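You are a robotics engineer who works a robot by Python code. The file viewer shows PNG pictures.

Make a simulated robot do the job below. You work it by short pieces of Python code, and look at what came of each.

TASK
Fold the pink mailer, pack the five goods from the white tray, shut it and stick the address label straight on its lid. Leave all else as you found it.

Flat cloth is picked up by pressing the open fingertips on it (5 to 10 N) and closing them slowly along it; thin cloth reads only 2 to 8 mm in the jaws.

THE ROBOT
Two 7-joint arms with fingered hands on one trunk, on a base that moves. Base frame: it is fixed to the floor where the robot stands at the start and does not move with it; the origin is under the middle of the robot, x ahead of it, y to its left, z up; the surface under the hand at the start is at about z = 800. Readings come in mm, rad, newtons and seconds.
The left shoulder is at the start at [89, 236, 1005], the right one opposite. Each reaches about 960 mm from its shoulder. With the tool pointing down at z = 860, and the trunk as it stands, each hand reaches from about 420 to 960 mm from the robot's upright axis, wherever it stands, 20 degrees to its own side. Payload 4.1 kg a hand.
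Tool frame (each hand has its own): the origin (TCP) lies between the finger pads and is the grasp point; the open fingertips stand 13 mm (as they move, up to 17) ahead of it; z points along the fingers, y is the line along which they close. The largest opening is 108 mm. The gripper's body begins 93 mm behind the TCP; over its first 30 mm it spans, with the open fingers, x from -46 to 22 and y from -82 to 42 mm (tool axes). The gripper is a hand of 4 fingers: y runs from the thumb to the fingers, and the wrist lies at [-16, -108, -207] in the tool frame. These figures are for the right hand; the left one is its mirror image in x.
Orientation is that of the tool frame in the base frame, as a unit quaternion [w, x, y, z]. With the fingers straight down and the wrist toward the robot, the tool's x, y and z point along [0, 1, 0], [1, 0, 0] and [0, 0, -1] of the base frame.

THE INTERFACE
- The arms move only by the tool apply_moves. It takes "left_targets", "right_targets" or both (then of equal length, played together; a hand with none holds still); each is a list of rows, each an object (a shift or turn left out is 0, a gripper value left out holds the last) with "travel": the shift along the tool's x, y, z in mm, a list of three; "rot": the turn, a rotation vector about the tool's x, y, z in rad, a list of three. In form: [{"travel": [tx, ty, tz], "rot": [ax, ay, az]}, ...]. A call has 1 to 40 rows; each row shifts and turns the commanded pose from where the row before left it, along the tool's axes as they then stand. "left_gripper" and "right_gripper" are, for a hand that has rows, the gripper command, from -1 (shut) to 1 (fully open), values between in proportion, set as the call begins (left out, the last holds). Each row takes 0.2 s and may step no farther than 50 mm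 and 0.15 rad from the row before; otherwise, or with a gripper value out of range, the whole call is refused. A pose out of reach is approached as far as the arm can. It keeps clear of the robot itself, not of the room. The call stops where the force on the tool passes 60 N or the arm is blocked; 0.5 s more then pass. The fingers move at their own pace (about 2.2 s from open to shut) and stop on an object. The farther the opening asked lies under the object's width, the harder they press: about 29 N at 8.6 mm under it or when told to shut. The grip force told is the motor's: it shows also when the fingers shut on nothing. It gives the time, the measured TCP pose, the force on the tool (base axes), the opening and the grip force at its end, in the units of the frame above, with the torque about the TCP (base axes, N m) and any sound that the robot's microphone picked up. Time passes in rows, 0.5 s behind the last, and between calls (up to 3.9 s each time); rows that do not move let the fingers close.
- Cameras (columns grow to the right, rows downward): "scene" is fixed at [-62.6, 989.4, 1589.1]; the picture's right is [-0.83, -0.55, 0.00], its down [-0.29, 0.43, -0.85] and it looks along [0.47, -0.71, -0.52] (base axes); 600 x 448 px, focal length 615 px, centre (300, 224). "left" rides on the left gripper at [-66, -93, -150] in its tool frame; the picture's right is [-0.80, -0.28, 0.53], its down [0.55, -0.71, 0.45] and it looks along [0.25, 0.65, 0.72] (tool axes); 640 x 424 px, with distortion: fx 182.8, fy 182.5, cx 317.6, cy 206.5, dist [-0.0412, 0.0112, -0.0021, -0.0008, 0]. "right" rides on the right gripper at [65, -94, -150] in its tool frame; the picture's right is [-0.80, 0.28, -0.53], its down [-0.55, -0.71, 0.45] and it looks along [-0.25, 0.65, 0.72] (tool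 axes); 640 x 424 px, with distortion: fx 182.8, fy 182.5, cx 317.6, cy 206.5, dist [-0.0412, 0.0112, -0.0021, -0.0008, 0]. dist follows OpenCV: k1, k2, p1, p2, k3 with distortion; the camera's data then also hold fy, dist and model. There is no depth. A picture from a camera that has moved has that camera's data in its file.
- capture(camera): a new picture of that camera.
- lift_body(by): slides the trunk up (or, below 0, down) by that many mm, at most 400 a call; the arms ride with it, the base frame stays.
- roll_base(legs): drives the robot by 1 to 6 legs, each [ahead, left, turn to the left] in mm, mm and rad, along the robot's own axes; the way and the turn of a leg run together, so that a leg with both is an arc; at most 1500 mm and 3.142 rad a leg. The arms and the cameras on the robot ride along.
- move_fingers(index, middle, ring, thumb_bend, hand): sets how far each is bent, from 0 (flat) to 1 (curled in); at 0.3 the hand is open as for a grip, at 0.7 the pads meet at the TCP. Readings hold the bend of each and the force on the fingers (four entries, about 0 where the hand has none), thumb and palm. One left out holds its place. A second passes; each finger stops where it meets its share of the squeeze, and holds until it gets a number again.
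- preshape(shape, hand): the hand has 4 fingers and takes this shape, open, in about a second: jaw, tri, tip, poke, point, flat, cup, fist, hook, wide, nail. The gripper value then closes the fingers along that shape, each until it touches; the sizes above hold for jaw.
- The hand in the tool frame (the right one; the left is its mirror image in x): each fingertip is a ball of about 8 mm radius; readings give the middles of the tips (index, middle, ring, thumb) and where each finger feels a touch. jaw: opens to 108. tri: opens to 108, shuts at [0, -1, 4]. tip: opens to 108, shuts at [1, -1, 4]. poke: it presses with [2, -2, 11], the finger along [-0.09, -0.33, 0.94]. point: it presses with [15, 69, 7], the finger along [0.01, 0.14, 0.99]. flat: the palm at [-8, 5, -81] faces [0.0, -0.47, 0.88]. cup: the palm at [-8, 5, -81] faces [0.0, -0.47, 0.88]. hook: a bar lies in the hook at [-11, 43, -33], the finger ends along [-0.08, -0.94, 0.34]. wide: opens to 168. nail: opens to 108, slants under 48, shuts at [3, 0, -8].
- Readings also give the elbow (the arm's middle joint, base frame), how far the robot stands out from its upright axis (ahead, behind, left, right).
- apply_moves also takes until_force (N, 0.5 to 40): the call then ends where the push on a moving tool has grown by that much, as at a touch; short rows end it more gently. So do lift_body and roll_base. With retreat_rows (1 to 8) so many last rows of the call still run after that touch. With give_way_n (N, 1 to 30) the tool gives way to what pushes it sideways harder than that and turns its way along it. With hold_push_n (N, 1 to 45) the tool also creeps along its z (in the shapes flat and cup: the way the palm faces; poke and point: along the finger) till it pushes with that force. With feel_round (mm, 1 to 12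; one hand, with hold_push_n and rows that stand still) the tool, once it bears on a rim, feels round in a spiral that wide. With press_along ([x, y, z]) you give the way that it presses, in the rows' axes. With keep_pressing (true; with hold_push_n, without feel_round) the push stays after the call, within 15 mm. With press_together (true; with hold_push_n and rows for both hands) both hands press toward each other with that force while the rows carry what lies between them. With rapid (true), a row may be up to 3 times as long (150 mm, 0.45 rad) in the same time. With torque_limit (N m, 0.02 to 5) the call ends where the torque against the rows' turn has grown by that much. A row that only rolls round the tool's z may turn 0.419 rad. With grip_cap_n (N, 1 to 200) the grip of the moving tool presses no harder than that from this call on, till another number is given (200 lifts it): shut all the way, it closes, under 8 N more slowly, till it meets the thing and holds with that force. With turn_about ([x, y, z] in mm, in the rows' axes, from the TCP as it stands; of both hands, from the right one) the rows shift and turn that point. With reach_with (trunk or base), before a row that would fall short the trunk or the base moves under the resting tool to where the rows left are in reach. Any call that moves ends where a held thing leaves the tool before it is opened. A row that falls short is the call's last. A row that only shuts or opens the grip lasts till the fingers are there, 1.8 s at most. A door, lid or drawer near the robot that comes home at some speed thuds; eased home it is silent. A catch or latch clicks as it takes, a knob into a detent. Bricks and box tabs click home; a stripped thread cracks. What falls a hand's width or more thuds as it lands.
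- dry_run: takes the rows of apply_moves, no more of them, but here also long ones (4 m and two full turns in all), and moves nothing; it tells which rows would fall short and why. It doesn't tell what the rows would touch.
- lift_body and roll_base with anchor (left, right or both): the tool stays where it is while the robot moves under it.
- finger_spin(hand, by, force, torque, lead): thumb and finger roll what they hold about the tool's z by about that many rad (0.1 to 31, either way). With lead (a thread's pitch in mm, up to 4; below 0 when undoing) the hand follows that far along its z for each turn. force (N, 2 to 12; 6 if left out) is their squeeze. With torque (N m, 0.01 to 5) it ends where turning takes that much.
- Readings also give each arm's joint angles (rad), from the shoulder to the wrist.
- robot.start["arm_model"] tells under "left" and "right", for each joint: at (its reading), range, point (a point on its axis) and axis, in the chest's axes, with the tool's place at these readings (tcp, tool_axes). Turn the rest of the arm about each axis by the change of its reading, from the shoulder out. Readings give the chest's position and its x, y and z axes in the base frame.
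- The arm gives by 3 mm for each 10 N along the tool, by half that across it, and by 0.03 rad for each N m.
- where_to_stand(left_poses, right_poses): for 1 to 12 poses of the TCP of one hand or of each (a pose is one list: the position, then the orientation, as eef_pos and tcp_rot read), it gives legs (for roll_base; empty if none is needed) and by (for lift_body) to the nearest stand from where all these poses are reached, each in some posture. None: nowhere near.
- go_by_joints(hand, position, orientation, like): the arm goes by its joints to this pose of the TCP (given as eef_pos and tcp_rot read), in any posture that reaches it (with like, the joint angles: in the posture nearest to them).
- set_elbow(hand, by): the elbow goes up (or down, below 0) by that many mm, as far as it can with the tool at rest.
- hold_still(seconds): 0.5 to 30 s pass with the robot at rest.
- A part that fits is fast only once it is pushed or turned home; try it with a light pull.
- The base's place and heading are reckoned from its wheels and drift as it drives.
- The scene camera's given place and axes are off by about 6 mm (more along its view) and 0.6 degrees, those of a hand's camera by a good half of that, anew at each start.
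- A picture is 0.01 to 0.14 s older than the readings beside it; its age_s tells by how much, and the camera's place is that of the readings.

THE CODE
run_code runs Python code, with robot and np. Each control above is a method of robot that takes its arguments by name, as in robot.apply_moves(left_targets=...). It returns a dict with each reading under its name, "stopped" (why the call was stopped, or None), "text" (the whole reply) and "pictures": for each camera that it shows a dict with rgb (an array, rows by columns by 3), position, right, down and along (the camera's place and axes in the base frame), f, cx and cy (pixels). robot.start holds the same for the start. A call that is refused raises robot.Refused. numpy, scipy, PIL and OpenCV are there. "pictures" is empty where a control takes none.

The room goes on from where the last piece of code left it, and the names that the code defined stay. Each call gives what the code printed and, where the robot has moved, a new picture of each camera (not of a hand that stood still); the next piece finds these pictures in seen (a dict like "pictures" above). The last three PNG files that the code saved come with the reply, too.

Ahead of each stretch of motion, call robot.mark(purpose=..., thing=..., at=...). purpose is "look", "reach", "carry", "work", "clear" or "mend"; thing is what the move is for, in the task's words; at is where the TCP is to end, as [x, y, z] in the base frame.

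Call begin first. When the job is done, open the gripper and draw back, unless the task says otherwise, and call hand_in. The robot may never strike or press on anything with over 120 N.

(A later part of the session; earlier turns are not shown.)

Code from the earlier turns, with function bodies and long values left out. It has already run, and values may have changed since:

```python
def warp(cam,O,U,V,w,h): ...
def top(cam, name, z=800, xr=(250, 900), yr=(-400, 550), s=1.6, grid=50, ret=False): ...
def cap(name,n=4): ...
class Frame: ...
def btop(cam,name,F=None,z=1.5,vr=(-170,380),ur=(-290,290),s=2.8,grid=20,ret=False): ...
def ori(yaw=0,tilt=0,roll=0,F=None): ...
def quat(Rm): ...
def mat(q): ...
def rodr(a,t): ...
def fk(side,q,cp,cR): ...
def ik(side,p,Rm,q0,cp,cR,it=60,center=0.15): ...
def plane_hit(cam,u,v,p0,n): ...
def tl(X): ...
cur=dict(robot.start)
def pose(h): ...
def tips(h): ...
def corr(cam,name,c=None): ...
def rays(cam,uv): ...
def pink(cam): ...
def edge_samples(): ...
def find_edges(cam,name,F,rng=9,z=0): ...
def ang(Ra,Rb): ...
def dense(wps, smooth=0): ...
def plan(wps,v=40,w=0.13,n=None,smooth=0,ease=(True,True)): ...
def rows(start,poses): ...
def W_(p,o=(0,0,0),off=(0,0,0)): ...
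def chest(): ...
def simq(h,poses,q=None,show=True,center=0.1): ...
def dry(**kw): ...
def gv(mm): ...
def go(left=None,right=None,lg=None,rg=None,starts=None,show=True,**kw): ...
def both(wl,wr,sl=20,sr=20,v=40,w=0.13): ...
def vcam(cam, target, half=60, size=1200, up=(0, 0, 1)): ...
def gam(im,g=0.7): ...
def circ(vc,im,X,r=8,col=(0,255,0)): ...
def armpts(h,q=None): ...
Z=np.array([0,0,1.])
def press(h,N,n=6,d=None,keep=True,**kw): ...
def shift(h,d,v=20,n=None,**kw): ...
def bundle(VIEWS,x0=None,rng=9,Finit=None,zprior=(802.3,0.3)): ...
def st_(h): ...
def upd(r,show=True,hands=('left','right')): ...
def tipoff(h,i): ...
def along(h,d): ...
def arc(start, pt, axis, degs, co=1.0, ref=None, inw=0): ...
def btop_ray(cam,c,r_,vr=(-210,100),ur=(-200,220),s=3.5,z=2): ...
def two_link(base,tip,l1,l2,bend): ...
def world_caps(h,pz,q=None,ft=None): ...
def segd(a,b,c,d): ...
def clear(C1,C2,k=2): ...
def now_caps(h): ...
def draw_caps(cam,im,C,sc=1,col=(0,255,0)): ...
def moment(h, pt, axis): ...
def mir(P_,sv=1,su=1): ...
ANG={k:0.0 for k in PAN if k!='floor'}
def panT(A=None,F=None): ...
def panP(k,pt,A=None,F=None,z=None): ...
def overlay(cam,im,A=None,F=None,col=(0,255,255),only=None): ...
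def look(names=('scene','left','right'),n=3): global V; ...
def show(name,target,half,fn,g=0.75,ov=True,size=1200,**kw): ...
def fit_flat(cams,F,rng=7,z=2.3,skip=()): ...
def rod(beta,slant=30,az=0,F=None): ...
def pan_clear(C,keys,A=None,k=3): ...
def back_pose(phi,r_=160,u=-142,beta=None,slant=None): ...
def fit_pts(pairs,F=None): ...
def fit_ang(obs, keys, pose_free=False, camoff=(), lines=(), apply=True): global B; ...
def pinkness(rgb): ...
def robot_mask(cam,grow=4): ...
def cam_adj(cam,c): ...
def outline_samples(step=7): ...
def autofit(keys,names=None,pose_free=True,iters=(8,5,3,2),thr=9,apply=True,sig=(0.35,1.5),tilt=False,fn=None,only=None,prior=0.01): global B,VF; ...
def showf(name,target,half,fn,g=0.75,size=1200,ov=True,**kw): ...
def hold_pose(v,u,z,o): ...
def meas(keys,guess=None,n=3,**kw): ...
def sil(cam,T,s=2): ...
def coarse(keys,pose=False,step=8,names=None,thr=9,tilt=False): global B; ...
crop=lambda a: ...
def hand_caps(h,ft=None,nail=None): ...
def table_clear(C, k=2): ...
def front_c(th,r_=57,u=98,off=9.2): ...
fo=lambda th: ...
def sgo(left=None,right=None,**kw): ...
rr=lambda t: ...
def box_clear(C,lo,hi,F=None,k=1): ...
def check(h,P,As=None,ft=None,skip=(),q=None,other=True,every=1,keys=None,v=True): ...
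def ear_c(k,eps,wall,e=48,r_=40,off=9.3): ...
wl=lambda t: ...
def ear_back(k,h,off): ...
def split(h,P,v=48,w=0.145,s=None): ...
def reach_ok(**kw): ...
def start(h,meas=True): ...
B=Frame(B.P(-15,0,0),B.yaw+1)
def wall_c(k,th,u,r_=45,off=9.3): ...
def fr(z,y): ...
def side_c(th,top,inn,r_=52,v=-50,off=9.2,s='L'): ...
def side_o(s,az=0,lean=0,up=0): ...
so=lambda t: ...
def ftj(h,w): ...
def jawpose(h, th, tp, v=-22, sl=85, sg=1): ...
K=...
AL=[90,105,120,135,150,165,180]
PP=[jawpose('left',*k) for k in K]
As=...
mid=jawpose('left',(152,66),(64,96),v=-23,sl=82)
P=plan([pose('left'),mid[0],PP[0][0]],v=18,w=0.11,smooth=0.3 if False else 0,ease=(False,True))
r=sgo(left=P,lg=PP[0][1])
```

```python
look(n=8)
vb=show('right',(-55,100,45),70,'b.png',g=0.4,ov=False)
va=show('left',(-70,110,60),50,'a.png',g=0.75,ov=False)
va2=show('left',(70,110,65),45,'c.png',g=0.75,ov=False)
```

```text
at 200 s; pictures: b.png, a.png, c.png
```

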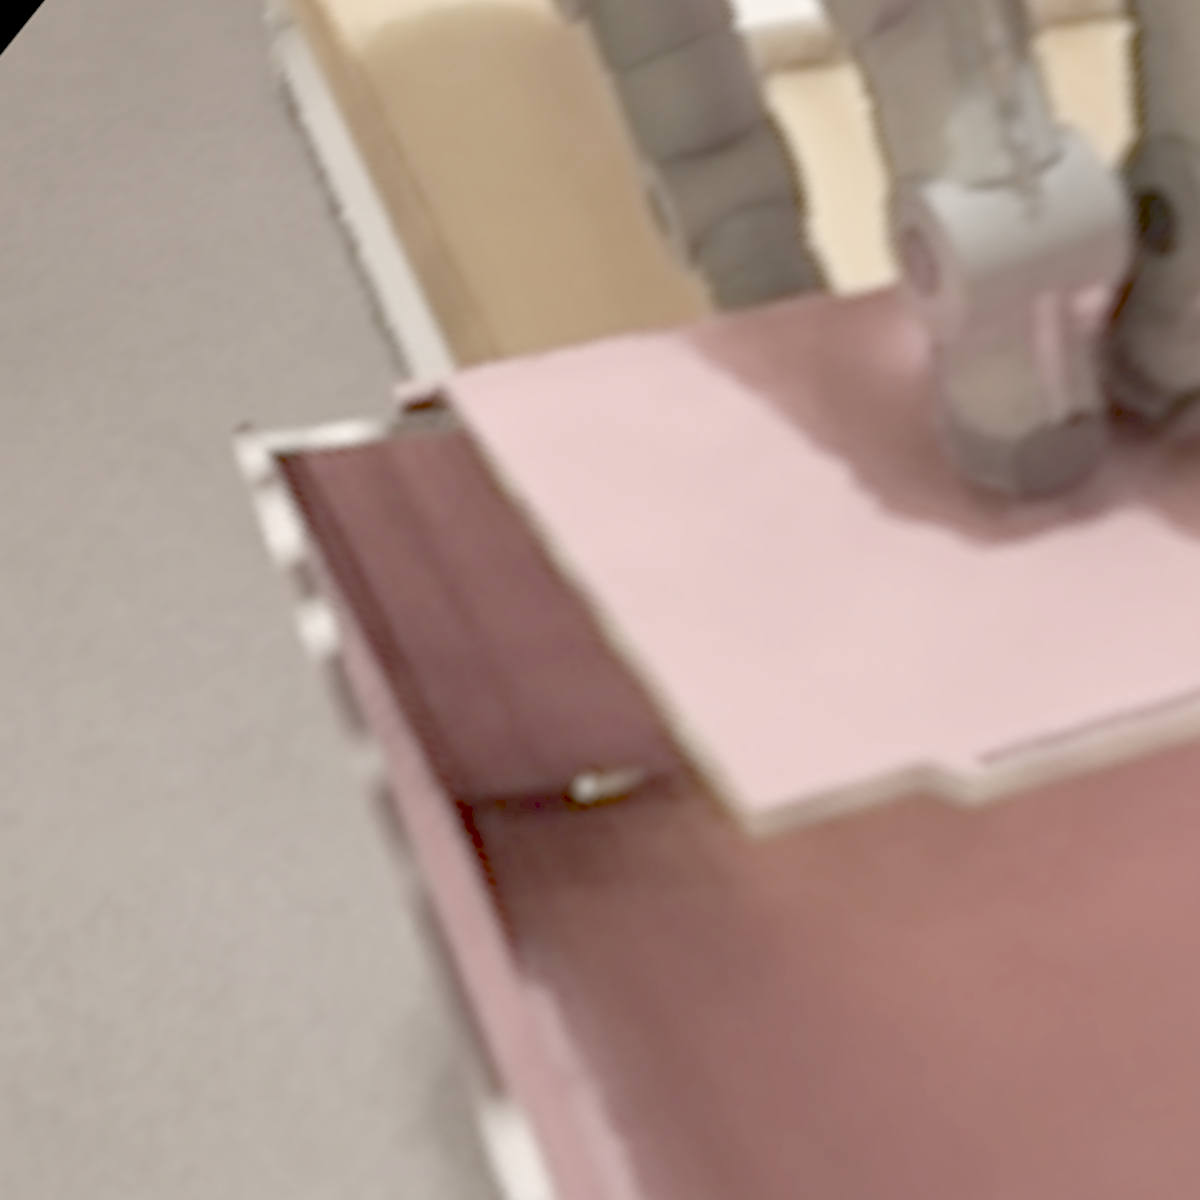

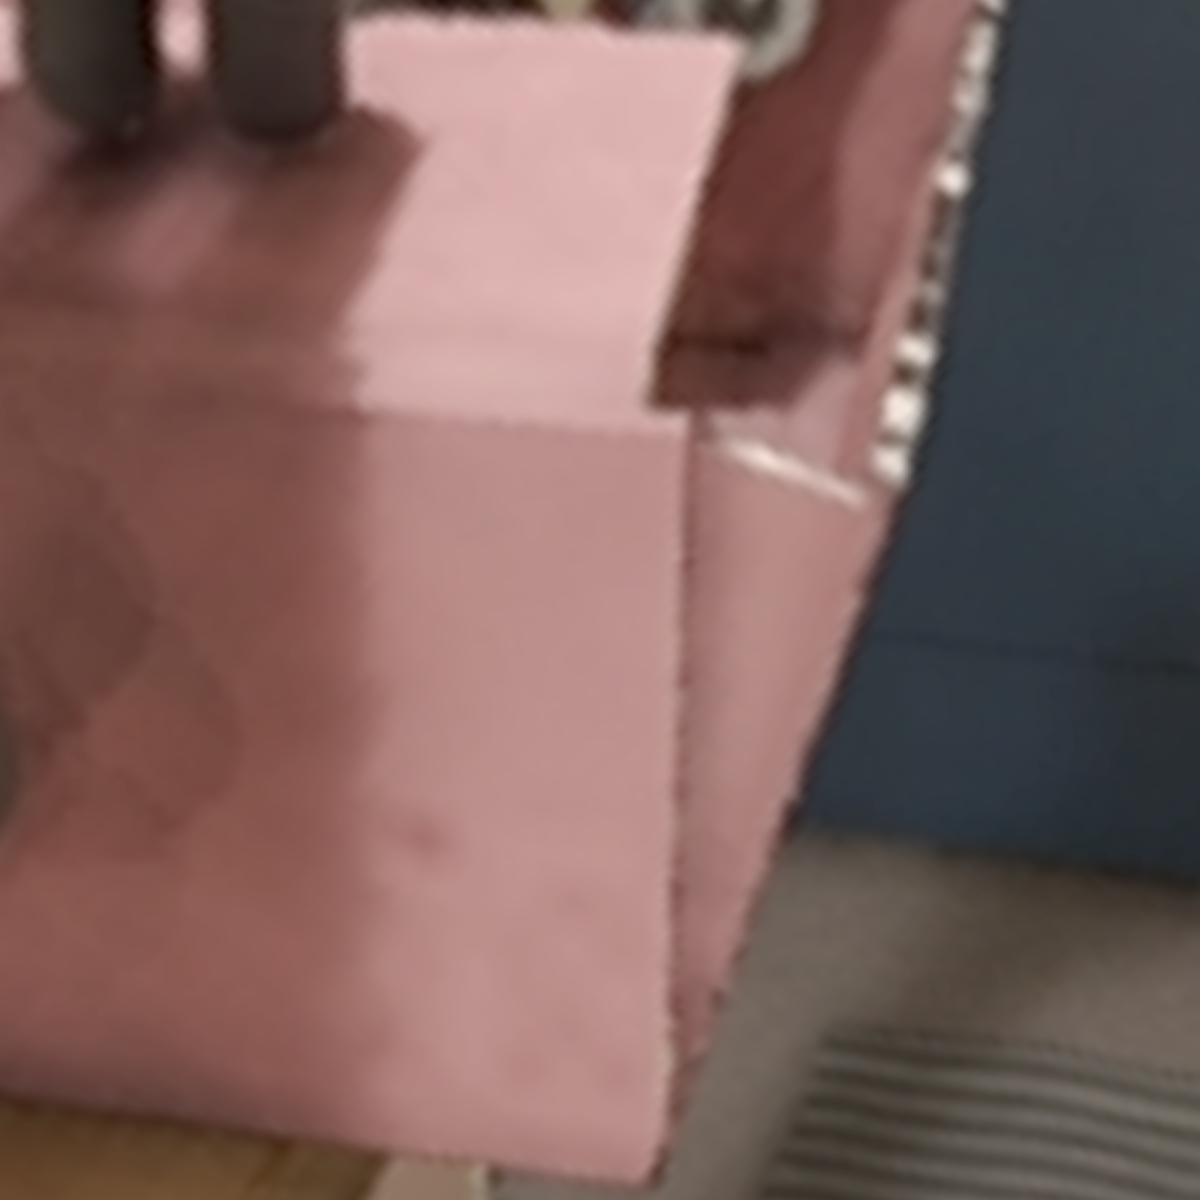

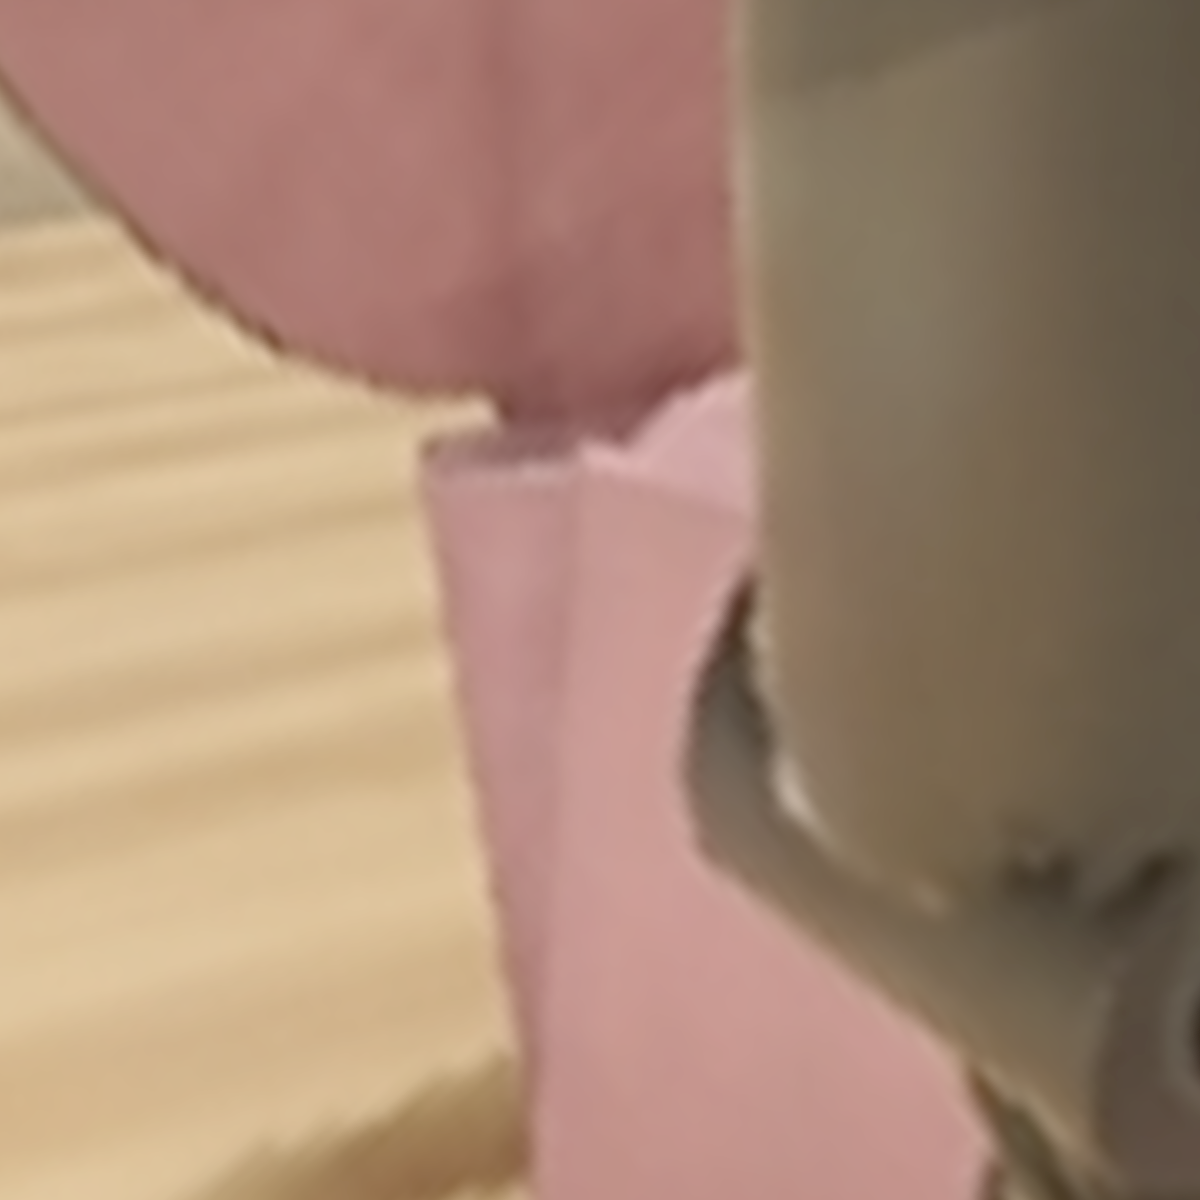

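```python
obs=[(vb,(255,445),'front',(-147,113.5)),(vb,(755,822),'inL',(-68.5,267)),(vb,(400,392),'outL',(-75,189.5)),(vb,(448,385),'inL',(-71.5,196.5)),
     (va,(885,490),'front',(-147,113.5)),(va,(690,425),'outL',(-75,189.5)),(va,(745,42),'inL',(-68.5,267)),(va,(655,1172),'outL',(-75,116)),
     (va2,(430,452),'back',(147.5,113.5)),(va2,(585,455),'outL',(75,189.5))]
lines=[(vb,(370,432),'eFL',(-145,113.5),(-142.5,160)),(vb,(450,426),'eFL',(-145,113.5),(-142.5,160)),(vb,(560,790),'eFL',(-77,113.5),(-77,182.5)),(vb,(690,765),'eFL',(-77,113.5),(-77,182.5)),
       (va,(720,440),'eFL',(-145,113.5),(-142.5,160)),(va2,(570,470),'eBL',(145,113.5),(142.5,160))]
A=fit_ang(obs,['front','back','outL','topL','inL','eFL','eBL'],camoff=(vb,va,va2),lines=lines,apply=False)
for k,pt in(('eFL',(-142.5,160)),('eBL',(142.5,160)),('eFL',(-131,182.5)),('topL',(0,189.5)),('topL',(0,196.5)),('inL',(0,267))):
    print(k,np.round(B.inv(panP(k,pt,A)),1))
```

```text
{'front': 76.4, 'back': 76.2, 'outL': 93.4, 'topL': 46.8, 'inL': 31.9, 'eFL': 109.8, 'eBL': 105.3} rest [-1.8 -2.1 -2.1  2.  -3.5  0.7] rms 0.36
eFL [-47.6  97.7  78. ]
eBL [ 46.8 101.2  78.4]
eFL [-24.4  90.1  71.8]
topL [ -0.  111.6  74.5]
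topL [ -0.  106.3  79. ]
inL [-0.  36.4 88.7]
at 200 s; pictures: none, as the robot has not moved
```

```python
ANG.update(A)
def ftj(h,w):
    a=w/108; o=np.array([[9,61,4],[-10,62,4],[-28,62,0],[-7,-62,2.]]); s=np.array([[8,8,4.5],[-10,8,4],[-28,8,0],[1,-9,3.]])
    f=s+(o-s)*a
    if h=='left': f[:,0]*=-1
    return f
K2=[((126,49),(67,76.7)),((126,46),(68.1,64.7)),((126,45),(71.5,56))]
PP=[jawpose('left',*k) for k in K2]; print([round(p[1]) for p in PP])
P=plan([pose('left')]+[p[0] for p in PP],v=5,w=0.06,ease=(False,True)); print(len(P))
r=sgo(left=P,lg=PP[-1][1]+1,until_force=14)
print([l for l in r['text'].split('\n') if 'sound' in l or 'stopped' in l or 'click' in l])
print(np.round(B.inv(tips('left')),1))
look()
va=show('left',(0,100,50),130,'a.png',ov=False)
vb=show('right',(0,90,50),130,'b.png',ov=False,g=0.55)
```

```text
[49, 45, 39]
9
t 201.9 stopped: stopped in row 6 (left hand): the force on the tool changed by as much as was asked; the commanded pose now lies on the row's line, as far along as the tool got | 
  left box [-20.4  97.7  76.6] F [-0.5 -0.   4.5] w 42.7 g 5.2 ff [3.8, 1.0, 0.0, 0.1, 2.4, 0.0]
  tips [[-27.9, 66.2, 85.4], [-19.5, 119.0, 64.2]] touch [[-11.8, 33.0, 13.8], [4.8, 28.5, 12.2], None, [1.4, -18.2, 6.4]] [[-31.0, 61.5, 77.5], [-14.6, 66.9, 78.3], [-18.5, 111.4, 63.1]] mean [0. 0. 0.]
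   left rows 9 meas-aim [ 1.9 -1.4 22.8] deg 14.13
["stopped in row 6 (left hand): the force on the tool changed by as much as was asked; the commanded pose now lies on the row's line, as far along as the tool got"]
[[-27.9  66.2  85.4]
 [-10.1  68.   87.3]
 [  7.8  73.3  90.6]
 [-19.5 119.   64.2]]
at 202 s; pictures: scene, right, left, a.png, b.png
```

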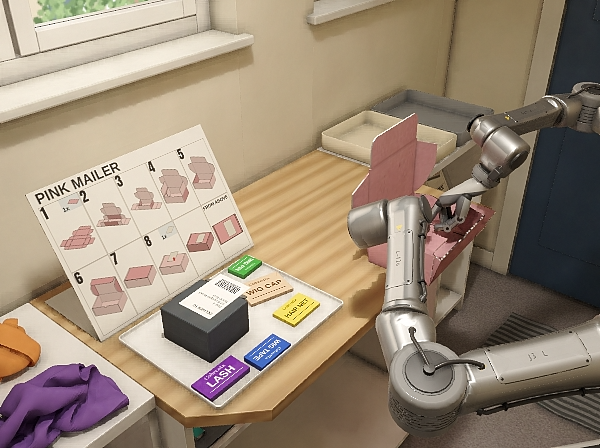

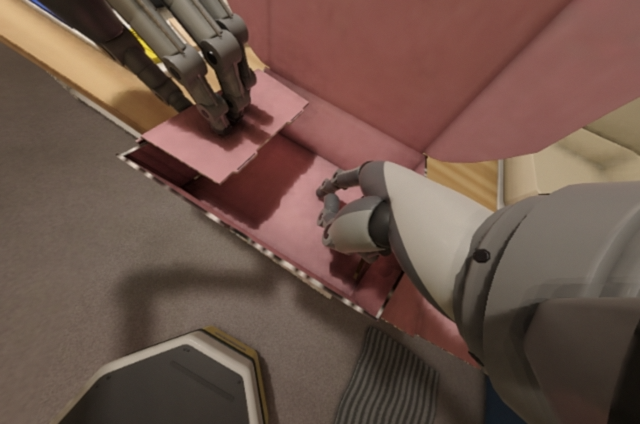

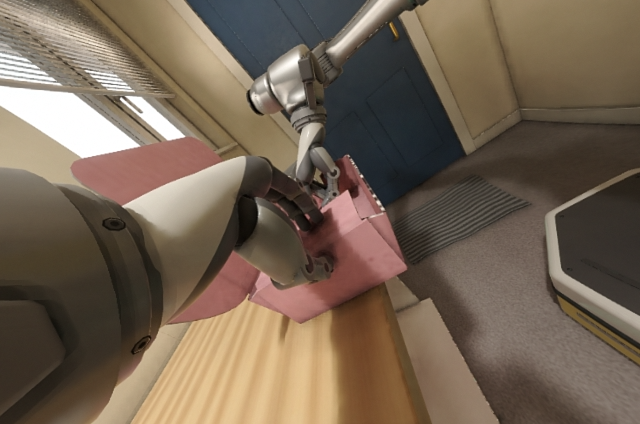

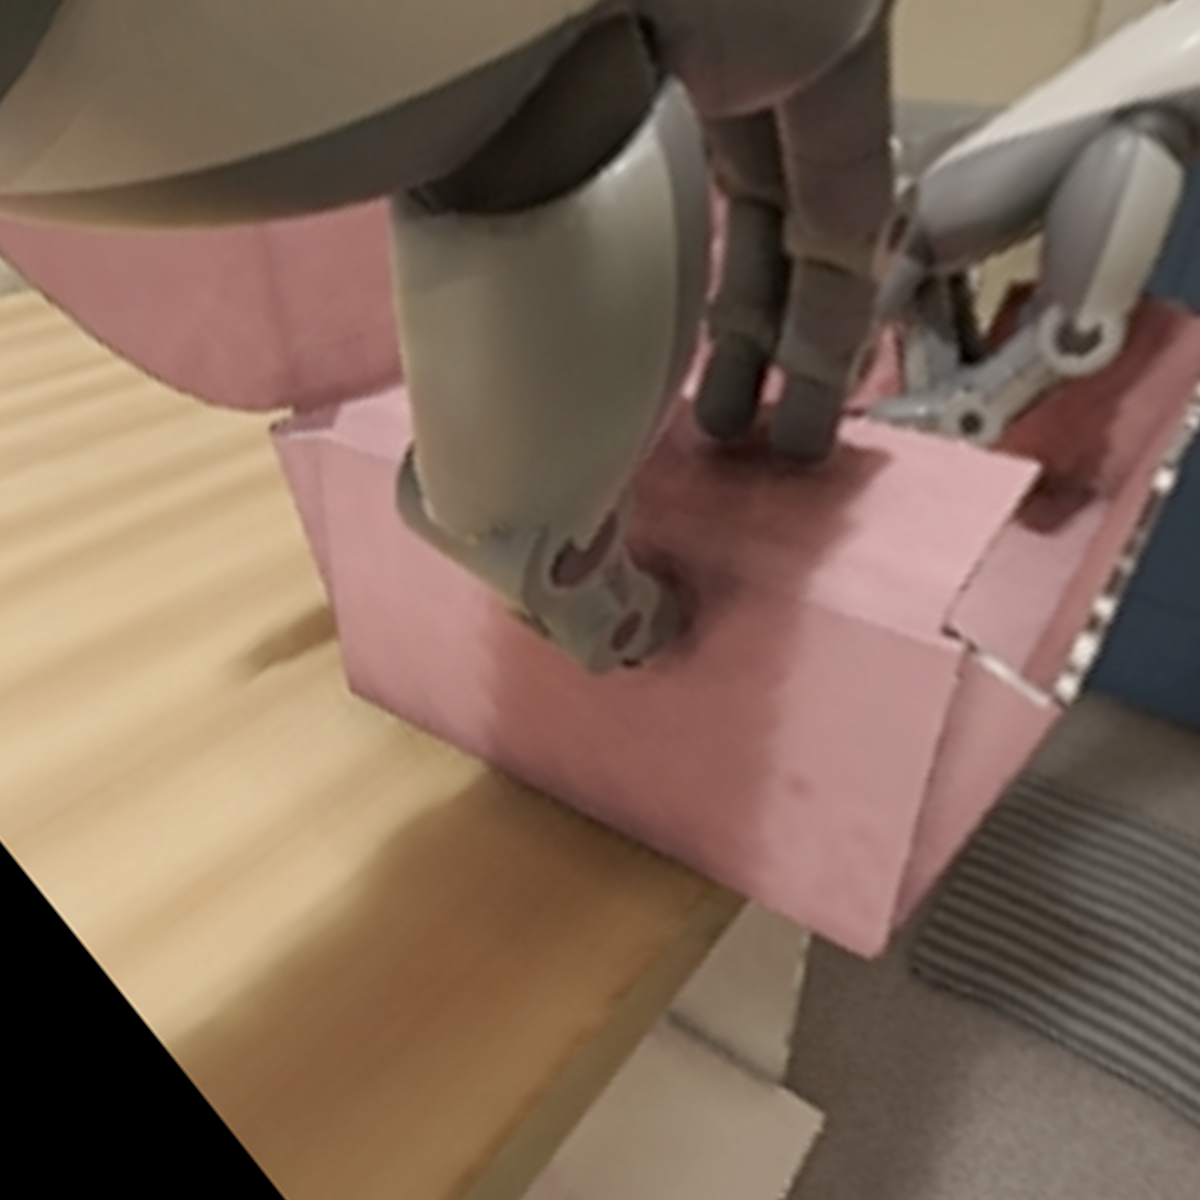

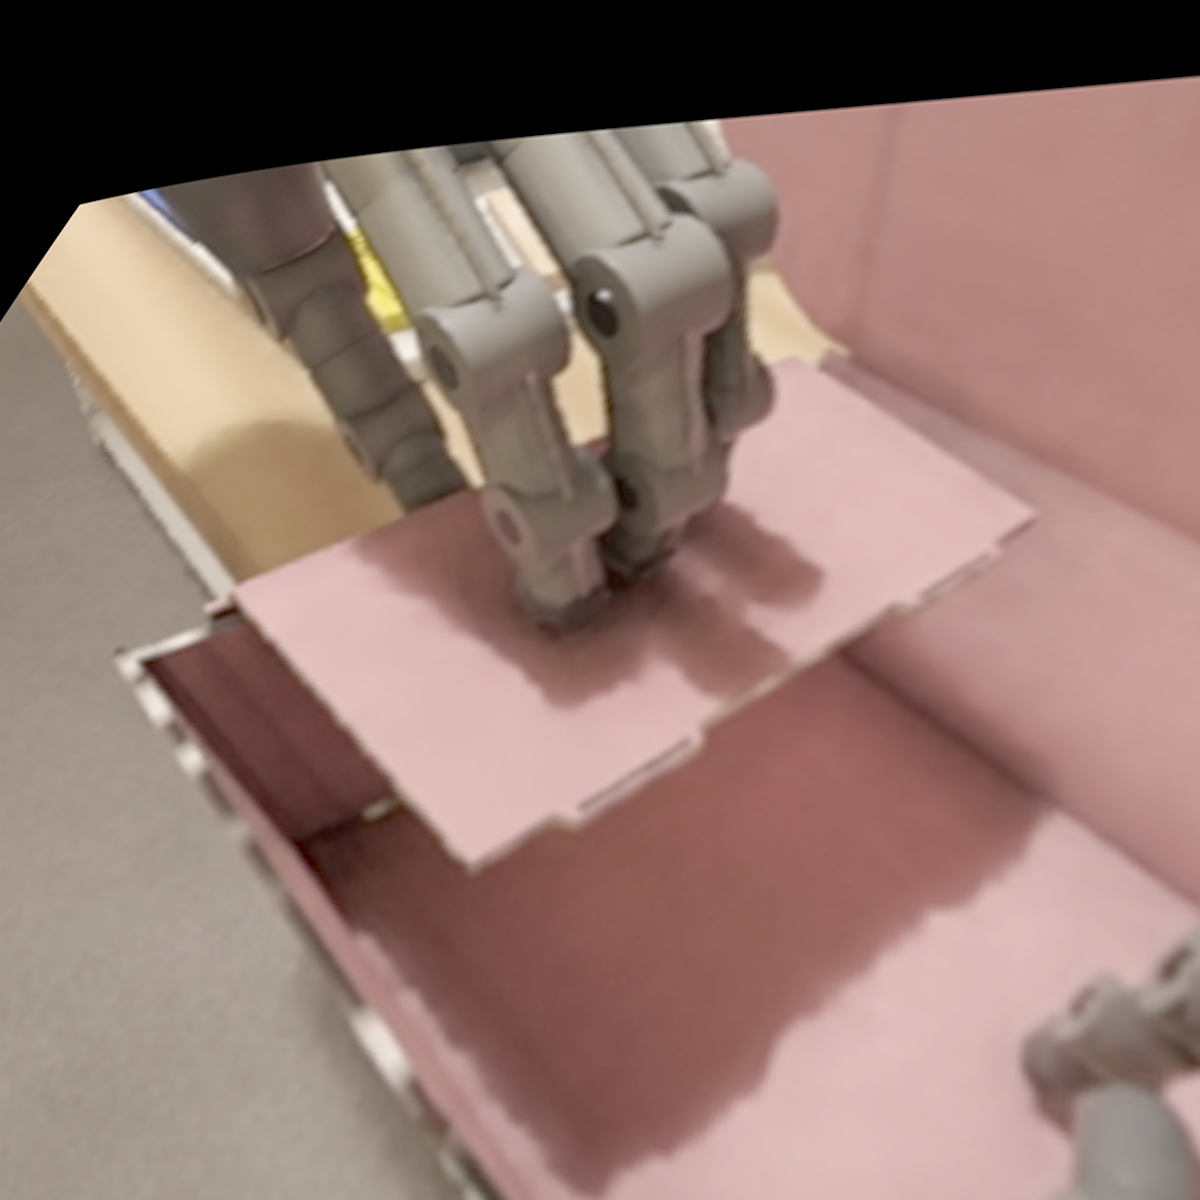

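```python
obs=[(vb,(125,660),'front',(-147,113.5)),(vb,(472,866),'inL',(-68.5,267)),(vb,(1035,517),'inL',(68.5,267)),(vb,(208,608),'outL',(-75,189.5)),(vb,(235,592),'inL',(-71.5,196.5)),
     (va,(1068,700),'front',(-147,113.5)),(va,(968,648),'outL',(-75,189.5)),(va,(1040,467),'inL',(-68.5,267)),(va,(880,955),'outL',(-75,116)),(va,(352,688),'outL',(75,116)),
     (va,(273,428),'back',(147.5,113.5)),(va,(322,428),'outL',(75,189.5))]
lines=[(vb,(205,635),'eFL',(-145,113.5),(-142.5,160)),(vb,(400,803),'eFL',(-77,113.5),(-77,182.5)),(va,(980,655),'eFL',(-145,113.5),(-142.5,160))]
A=fit_ang(obs,['front','back','outL','topL','inL','eFL'],camoff=(vb,va),lines=lines,apply=True)
A_=dict(ANG); B_=B
print(autofit(['lid','tuck','dustR','dustL','eFR','eBR'],names=['scene','right'],pose_free=False))
print({k:round(v,1) for k,v in ANG.items()})
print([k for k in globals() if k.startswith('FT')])
showf('scene',(0,-60,80),260,'a.png')
showf('right',(40,-80,60),200,'b.png')
```

```text
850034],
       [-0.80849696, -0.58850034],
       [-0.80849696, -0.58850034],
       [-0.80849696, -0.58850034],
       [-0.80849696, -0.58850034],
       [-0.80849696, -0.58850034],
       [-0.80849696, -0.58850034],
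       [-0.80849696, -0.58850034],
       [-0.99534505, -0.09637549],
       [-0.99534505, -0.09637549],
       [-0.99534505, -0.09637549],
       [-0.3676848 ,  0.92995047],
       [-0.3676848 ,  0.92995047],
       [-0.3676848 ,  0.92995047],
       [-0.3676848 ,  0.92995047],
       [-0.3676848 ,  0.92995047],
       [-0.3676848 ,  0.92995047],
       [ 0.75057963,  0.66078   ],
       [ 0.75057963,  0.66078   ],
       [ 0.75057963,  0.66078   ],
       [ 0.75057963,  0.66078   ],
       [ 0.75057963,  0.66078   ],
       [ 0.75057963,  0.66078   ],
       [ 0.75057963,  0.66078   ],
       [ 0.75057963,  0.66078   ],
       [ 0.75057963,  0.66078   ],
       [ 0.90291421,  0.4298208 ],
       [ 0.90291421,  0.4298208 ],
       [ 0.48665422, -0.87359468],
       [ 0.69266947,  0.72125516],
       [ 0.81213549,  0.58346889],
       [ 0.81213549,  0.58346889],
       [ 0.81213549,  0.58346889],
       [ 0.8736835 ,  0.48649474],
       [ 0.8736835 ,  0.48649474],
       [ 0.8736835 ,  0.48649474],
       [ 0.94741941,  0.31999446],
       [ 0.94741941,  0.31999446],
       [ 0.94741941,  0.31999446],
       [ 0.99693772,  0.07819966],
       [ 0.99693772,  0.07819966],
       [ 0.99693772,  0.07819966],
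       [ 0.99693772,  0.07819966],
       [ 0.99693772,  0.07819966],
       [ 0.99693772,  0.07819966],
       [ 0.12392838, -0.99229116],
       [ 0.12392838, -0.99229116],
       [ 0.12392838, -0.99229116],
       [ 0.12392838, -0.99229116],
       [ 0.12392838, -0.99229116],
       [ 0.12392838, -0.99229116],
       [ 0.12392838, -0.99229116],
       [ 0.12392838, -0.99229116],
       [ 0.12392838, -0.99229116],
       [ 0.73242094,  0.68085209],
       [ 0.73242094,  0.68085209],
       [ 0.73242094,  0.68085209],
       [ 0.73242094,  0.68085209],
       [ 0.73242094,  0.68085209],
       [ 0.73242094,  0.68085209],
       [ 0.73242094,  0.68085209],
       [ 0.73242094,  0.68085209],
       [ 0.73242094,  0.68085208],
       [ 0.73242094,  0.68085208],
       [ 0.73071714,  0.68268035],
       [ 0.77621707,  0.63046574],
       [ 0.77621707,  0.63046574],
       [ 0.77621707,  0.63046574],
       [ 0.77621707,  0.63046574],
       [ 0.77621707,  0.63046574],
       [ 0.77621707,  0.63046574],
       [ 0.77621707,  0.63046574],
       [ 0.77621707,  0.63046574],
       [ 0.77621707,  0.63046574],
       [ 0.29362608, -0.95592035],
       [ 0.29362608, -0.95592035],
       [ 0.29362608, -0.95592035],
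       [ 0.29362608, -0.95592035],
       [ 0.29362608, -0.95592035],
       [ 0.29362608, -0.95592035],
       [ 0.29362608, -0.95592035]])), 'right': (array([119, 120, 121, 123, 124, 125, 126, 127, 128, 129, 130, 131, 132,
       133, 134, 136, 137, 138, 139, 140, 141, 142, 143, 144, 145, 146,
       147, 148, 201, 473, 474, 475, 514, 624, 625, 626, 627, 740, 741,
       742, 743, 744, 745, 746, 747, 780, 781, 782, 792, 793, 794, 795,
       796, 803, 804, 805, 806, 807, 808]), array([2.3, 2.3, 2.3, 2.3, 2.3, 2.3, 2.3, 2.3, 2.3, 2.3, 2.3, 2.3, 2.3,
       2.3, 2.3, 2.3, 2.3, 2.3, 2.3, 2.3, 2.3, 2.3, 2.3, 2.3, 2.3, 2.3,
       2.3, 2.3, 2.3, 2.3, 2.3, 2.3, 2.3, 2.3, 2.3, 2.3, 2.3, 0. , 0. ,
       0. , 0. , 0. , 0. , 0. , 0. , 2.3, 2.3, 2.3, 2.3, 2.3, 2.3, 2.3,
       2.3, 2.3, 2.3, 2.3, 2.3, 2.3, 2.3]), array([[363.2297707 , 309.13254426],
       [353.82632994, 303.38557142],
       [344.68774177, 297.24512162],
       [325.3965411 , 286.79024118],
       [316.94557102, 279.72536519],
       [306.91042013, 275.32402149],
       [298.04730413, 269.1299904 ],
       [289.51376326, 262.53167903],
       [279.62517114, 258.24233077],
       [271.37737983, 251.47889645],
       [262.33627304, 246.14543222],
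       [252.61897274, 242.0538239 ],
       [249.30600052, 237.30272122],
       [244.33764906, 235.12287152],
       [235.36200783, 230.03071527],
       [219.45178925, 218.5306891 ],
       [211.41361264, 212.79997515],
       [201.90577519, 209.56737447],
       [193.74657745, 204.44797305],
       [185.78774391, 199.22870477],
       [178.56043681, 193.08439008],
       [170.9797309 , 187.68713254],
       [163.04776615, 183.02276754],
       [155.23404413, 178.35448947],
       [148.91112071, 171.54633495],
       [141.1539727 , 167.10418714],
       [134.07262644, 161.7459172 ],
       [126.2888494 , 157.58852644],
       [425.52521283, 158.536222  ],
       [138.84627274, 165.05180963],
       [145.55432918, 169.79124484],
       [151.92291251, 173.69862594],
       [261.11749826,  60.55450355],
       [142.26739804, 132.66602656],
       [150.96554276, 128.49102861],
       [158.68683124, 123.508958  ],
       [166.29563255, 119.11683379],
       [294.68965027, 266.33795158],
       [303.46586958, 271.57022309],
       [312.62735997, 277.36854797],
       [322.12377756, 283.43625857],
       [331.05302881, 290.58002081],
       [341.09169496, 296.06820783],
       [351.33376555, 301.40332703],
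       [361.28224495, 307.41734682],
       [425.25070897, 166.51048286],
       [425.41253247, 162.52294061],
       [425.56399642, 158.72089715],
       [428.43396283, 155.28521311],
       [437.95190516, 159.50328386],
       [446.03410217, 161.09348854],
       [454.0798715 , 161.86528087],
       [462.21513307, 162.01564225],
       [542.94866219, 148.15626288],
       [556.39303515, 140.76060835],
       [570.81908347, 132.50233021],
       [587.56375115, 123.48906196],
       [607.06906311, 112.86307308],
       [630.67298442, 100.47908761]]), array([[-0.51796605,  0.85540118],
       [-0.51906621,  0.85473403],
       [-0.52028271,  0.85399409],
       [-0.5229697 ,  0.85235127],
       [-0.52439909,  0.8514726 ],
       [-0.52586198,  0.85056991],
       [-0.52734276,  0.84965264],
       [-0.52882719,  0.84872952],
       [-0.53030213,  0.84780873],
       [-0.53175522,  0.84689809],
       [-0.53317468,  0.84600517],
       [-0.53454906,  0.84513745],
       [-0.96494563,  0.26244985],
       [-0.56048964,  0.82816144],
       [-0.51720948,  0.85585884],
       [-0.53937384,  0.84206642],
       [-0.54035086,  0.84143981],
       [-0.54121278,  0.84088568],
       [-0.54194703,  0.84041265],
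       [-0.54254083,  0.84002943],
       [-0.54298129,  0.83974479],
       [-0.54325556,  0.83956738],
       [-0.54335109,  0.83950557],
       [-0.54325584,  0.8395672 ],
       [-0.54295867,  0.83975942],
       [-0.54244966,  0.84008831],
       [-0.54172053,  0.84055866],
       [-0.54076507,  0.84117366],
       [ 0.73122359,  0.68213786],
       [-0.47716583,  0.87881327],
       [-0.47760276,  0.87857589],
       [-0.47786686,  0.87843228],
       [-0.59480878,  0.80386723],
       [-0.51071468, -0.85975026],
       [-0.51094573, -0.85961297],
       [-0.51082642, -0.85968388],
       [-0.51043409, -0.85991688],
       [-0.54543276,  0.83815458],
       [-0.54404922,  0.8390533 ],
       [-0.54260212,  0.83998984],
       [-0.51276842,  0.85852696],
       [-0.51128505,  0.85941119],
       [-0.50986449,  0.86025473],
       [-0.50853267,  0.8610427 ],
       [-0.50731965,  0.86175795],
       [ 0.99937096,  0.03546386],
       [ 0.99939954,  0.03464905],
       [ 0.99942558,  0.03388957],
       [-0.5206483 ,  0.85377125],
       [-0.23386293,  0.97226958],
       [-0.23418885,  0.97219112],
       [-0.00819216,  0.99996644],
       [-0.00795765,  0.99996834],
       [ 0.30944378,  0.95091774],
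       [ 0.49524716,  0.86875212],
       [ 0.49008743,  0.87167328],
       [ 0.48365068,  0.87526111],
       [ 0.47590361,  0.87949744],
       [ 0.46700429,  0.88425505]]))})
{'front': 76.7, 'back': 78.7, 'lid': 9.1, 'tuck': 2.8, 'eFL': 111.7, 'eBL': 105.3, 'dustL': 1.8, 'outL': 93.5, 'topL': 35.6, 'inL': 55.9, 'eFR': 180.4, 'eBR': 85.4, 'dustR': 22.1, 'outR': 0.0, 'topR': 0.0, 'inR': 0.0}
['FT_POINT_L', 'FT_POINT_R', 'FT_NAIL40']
at 202 s; pictures: a.png, b.png
```

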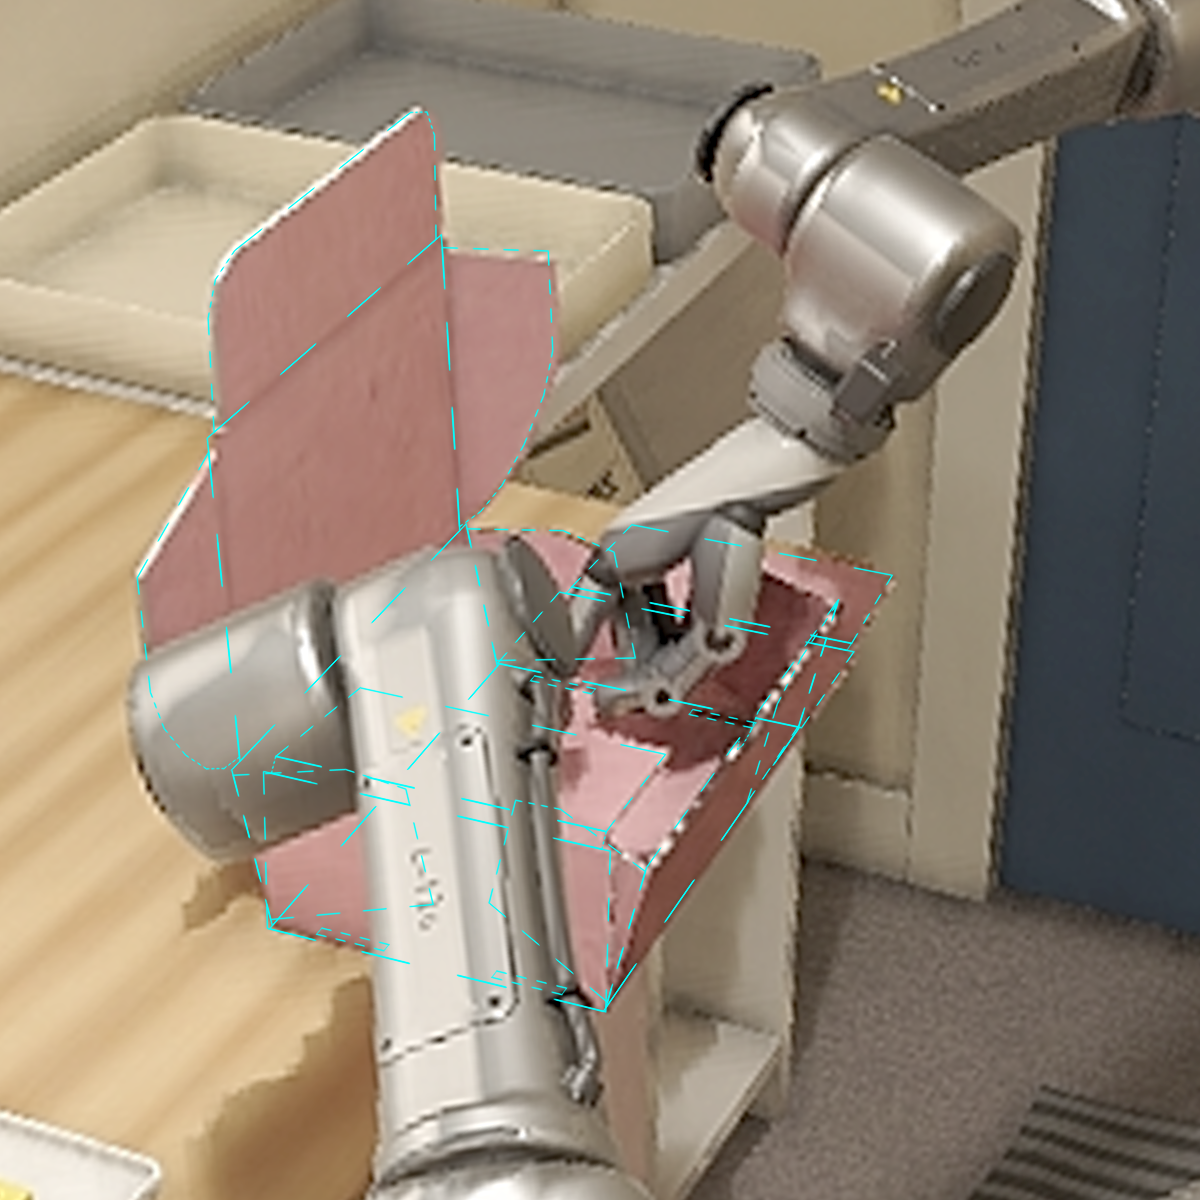

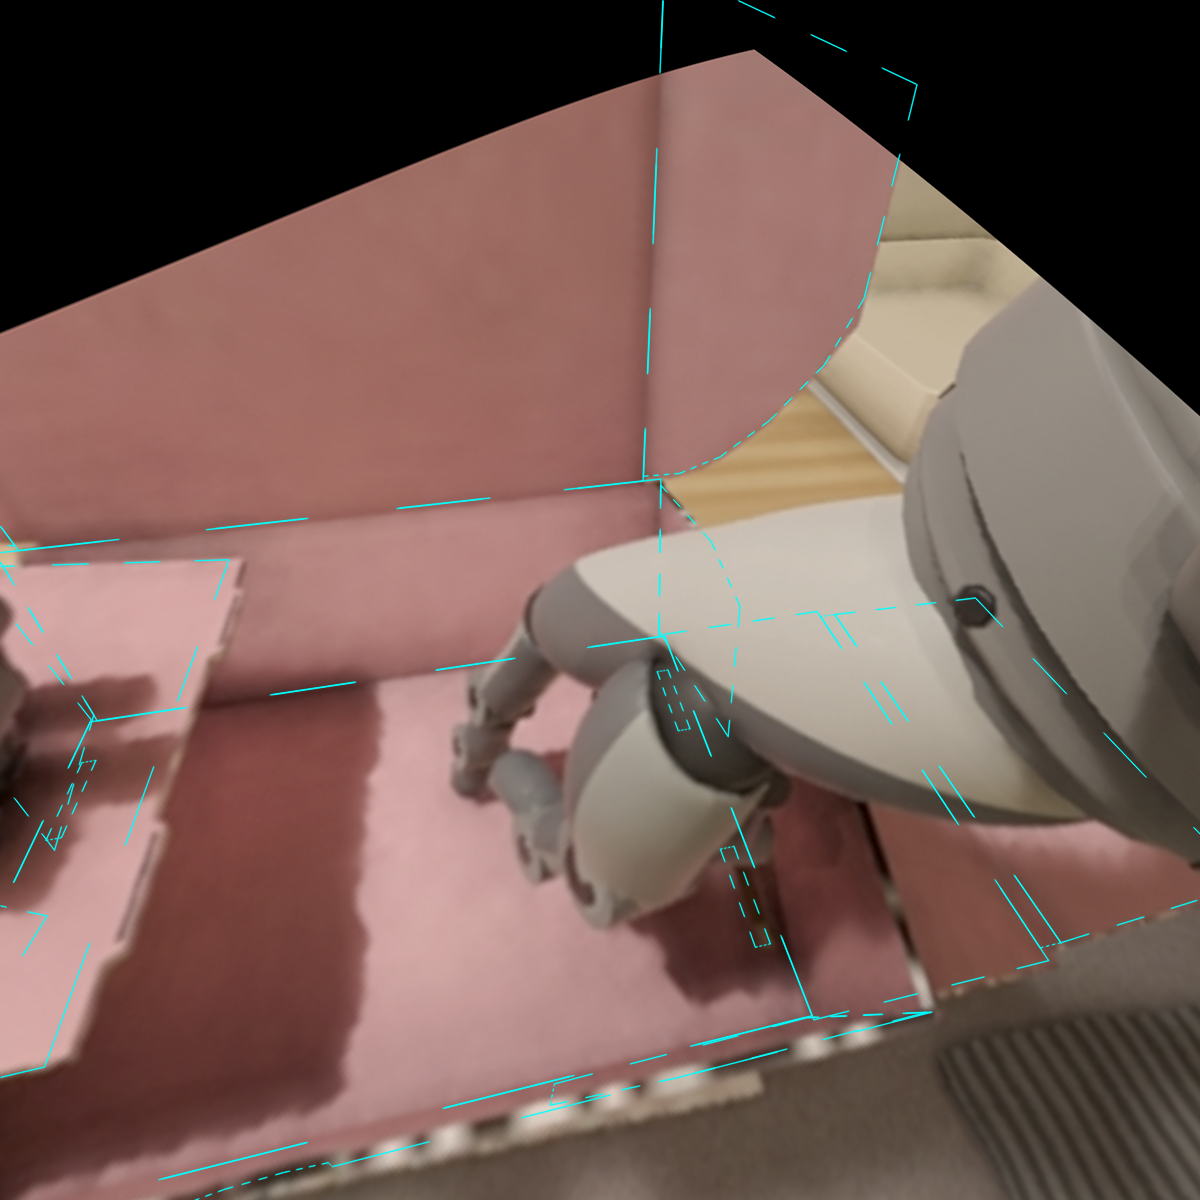

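```python
ANG['eFR']=84
FTW=np.array([[9,92,-14],[-10,93,-15],[-28,91,-20],[-12,-91,-14.]])
p0,R0_=pose('right'); print(np.round(B.inv(p0),1))
wps=[start('right'),(p0+Z*40,R0_),W_((-42,-62,118),ori(3,-8,28)),W_((-38,-150,125),ori(0,0,48)),W_((-18,-178,75),rod(0,28)),W_((-2,-160,42),rod(0,22))]
P=plan(wps,v=42,w=0.13,smooth=15,ease=(True,True)); print(len(P))
q,w=check('right',P)
Pw=[W_((0,u,z),rod(0,20)) for u,z in((-160,42),(-130,42),(-100,38),(-88,36))]
check('right',Pw,ft=FTW,q=q)
print(reach_ok(right=P+Pw))
```

```text
[-51.8 -52.5  18.3]
11
0 e0 m0.57 [ 1.9 -1.7  1.1 -1.9] [(6, 'idx3', 'floor'), (13, 'ring3', 'eFR'), (14, 'ring1', 'eFR')] [(8, 'idx3', 'table')] [(96, 'idx1', 'mid3')]
1 e0 m0.56 [ 2.  -1.7  1.1 -1.9] [(19, 'ring1', 'eFR'), (19, 'ring2', 'eFR'), (21, 'ring3', 'eFR')] [(39, 'idx3', 'table')] [(91, 'idx3', 'mid3')]
2 e0 m0.54 [ 2.  -1.6  1.1 -1.9] [(34, 'ring1', 'eFR'), (35, 'ring2', 'eFR'), (42, 'ring3', 'eFR')] [(81, 'idx3', 'table')] [(87, 'idx3', 'ring2')]
3 e0 m0.52 [ 2.  -1.6  1.  -1.9] [(48, 'ring1', 'eFR'), (50, 'idx2', 'lid'), (50, 'ring2', 'eFR')] [(109, 'idx3', 'table')] [(101, 'idx3', 'ring2')]
4 e0 m0.48 [ 2.  -1.6  0.8 -1.9] [(49, 'idx2', 'lid'), (50, 'idx2', 'dustR'), (51, 'idx3', 'lid')] [(117, 'idx3', 'table')] [(131, 'idx3', 'ring2')]
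5 e0 m0.46 [ 2.1 -1.6  0.7 -1.9] [(38, 'idx2', 'dustR'), (39, 'idx3', 'dustR'), (40, 'idx1', 'dustR')] [(121, 'ring1', 'table')] [(161, 'idx3', 'ring2')]
6 e0 m0.45 [ 2.1 -1.5  0.5 -2. ] [(24, 'idx2', 'dustR'), (26, 'idx3', 'dustR'), (34, 'idx1', 'dustR')] [(113, 'ring1', 'table')] [(190, 'idx3', 'ring2')]
7 e0 m0.49 [ 2.  -1.3  0.3 -2.3] [(18, 'idx2', 'dustR'), (19, 'idx3', 'dustR'), (34, 'idx1', 'dustR')] [(86, 'ring1', 'table')] [(207, 'idx3', 'ring2')]
8 e0 m0.45 [ 2.  -1.1  0.3 -2.5] [(25, 'idx3', 'dustR'), (29, 'idx2', 'dustR'), (41, 'idx3', 'eBR')] [(54, 'ring1', 'table')] [(220, 'idx3', 'ring2')]
9 e0 m0.44 [ 1.9 -1.1  0.4 -2.6] [(27, 'ring1', 'inR'), (28, 'idx3', 'dustR'), (29, 'ring2', 'inR')] [(30, 'ring1', 'table')] [(219, 'idx3', 'ring2')]
10 e0 m0.46 [ 1.9 -1.2  0.4 -2.5] [(16, 'ring1', 'inR'), (18, 'ring1', 'topR'), (18, 'ring2', 'inR')] [(19, 'ring1', 'table')] [(217, 'idx3', 'ring2')]
0 e0 m0.46 [ 1.8 -1.3  0.5 -2.5] [(18, 'ring3', 'outR'), (20, 'ring1', 'inR'), (20, 'ring2', 'inR')] [(15, 'ring3', 'table')] [(238, 'th3', 'idx2')]
1 e0 m0.61 [ 1.9 -1.4  0.4 -2.4] [(18, 'idx3', 'back'), (18, 'idx3', 'eBR'), (18, 'ring3', 'outR')] [(15, 'ring3', 'table')] [(210, 'th3', 'idx2')]
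2 e0 m0.62 [ 1.9 -1.5  0.4 -2.2] [(-3, 'idx3', 'back'), (-3, 'idx3', 'eBR'), (0, 'th3', 'eFR')] [(11, 'ring3', 'table')] [(184, 'th3', 'idx3')]
3 e0 m0.62 [ 1.9 -1.6  0.4 -2.2] [(-8, 'th3', 'eFR'), (-8, 'th3', 'front'), (-7, 'idx2', 'back')] [(9, 'ring3', 'table')] [(174, 'th3', 'idx3')]
True
at 202 s; pictures: scene
```

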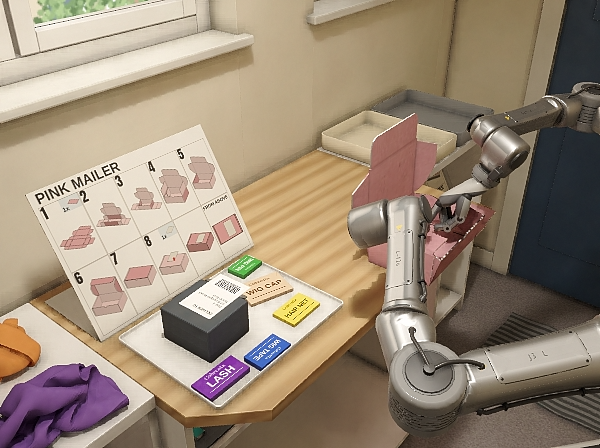

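```python
robot.mark(purpose='reach',thing='pink mailer: front and back walls',at=[float(a) for a in Pw[2][0]])
r=sgo(right=P)
upd(robot.preshape(shape='wide',hand='right'))
print(cur['right_fingertips'],cur['right_bend'],cur['right_gripper_width'])
print(np.round(B.inv(tips('right')),1))
look()
A_=dict(ANG)
va=show('scene',(0,-60,50),220,'a.png',ov=True)
vb=show('right',(0,-110,35),130,'b.png',ov=True)
```

```text
t 204.4 stopped: stopped in row 11 (left hand): the held thing left the tool; the commanded pose is now the measured one | 
  right box [ -21.4 -172.2   79.4] F [-0.3  0.4  0.9] w 103.8 g 0.1 ff [0.0, 0.1, 0.0, 0.1, 0.0, 0.0]
  tips [[45.0, -164.1, 91.9], [14.1, -191.6, 103.9]] touch None [] mean [0. 0. 0.]
   right rows 11 meas-aim [-19.4 -12.2  37.4] deg 8.65
t 205.5 stopped: None | 
  left box [-21.2  98.1  77.6] F [-0.2 -0.6  3.6] w 39.9 g 0.1 ff [1.8, 1.6, 0.0, 0.0, 0.1, 0.0]
  right box [ -22.4 -172.9   80.1] F [ 1.  -0.2 -0.4] w 156.8 g 0.1 ff [0.0, 0.0, 0.0, 0.1, 0.0, 0.0]
  tips [[-29.5, 72.1, 85.4], [-18.6, 124.1, 62.6]] touch [[-13.1, 28.3, 12.6], [4.9, 24.2, 11.8], None, None] [[-33.0, 66.7, 77.5], [-15.2, 71.4, 77.9]] mean [0. 0. 0.]
  tips [[68.4, -185.0, 96.7], [-108.4, -189.8, 78.8]] touch None [] mean [0. 0. 0.]
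[[8.6, 90.6, -19.5], [-10.2, 84.2, -14.9], [-27.4, 81.9, -15.5], [-10.1, -86.0, -13.2]] [0.12, 0.18, 0.18, 0.0] 156.8
[[  68.4 -185.    96.7]
 [  61.8 -190.5   78.2]
 [  59.5 -199.8   63.7]
 [-108.4 -189.8   78.8]]
at 206 s; pictures: scene, right, a.png, b.png
```

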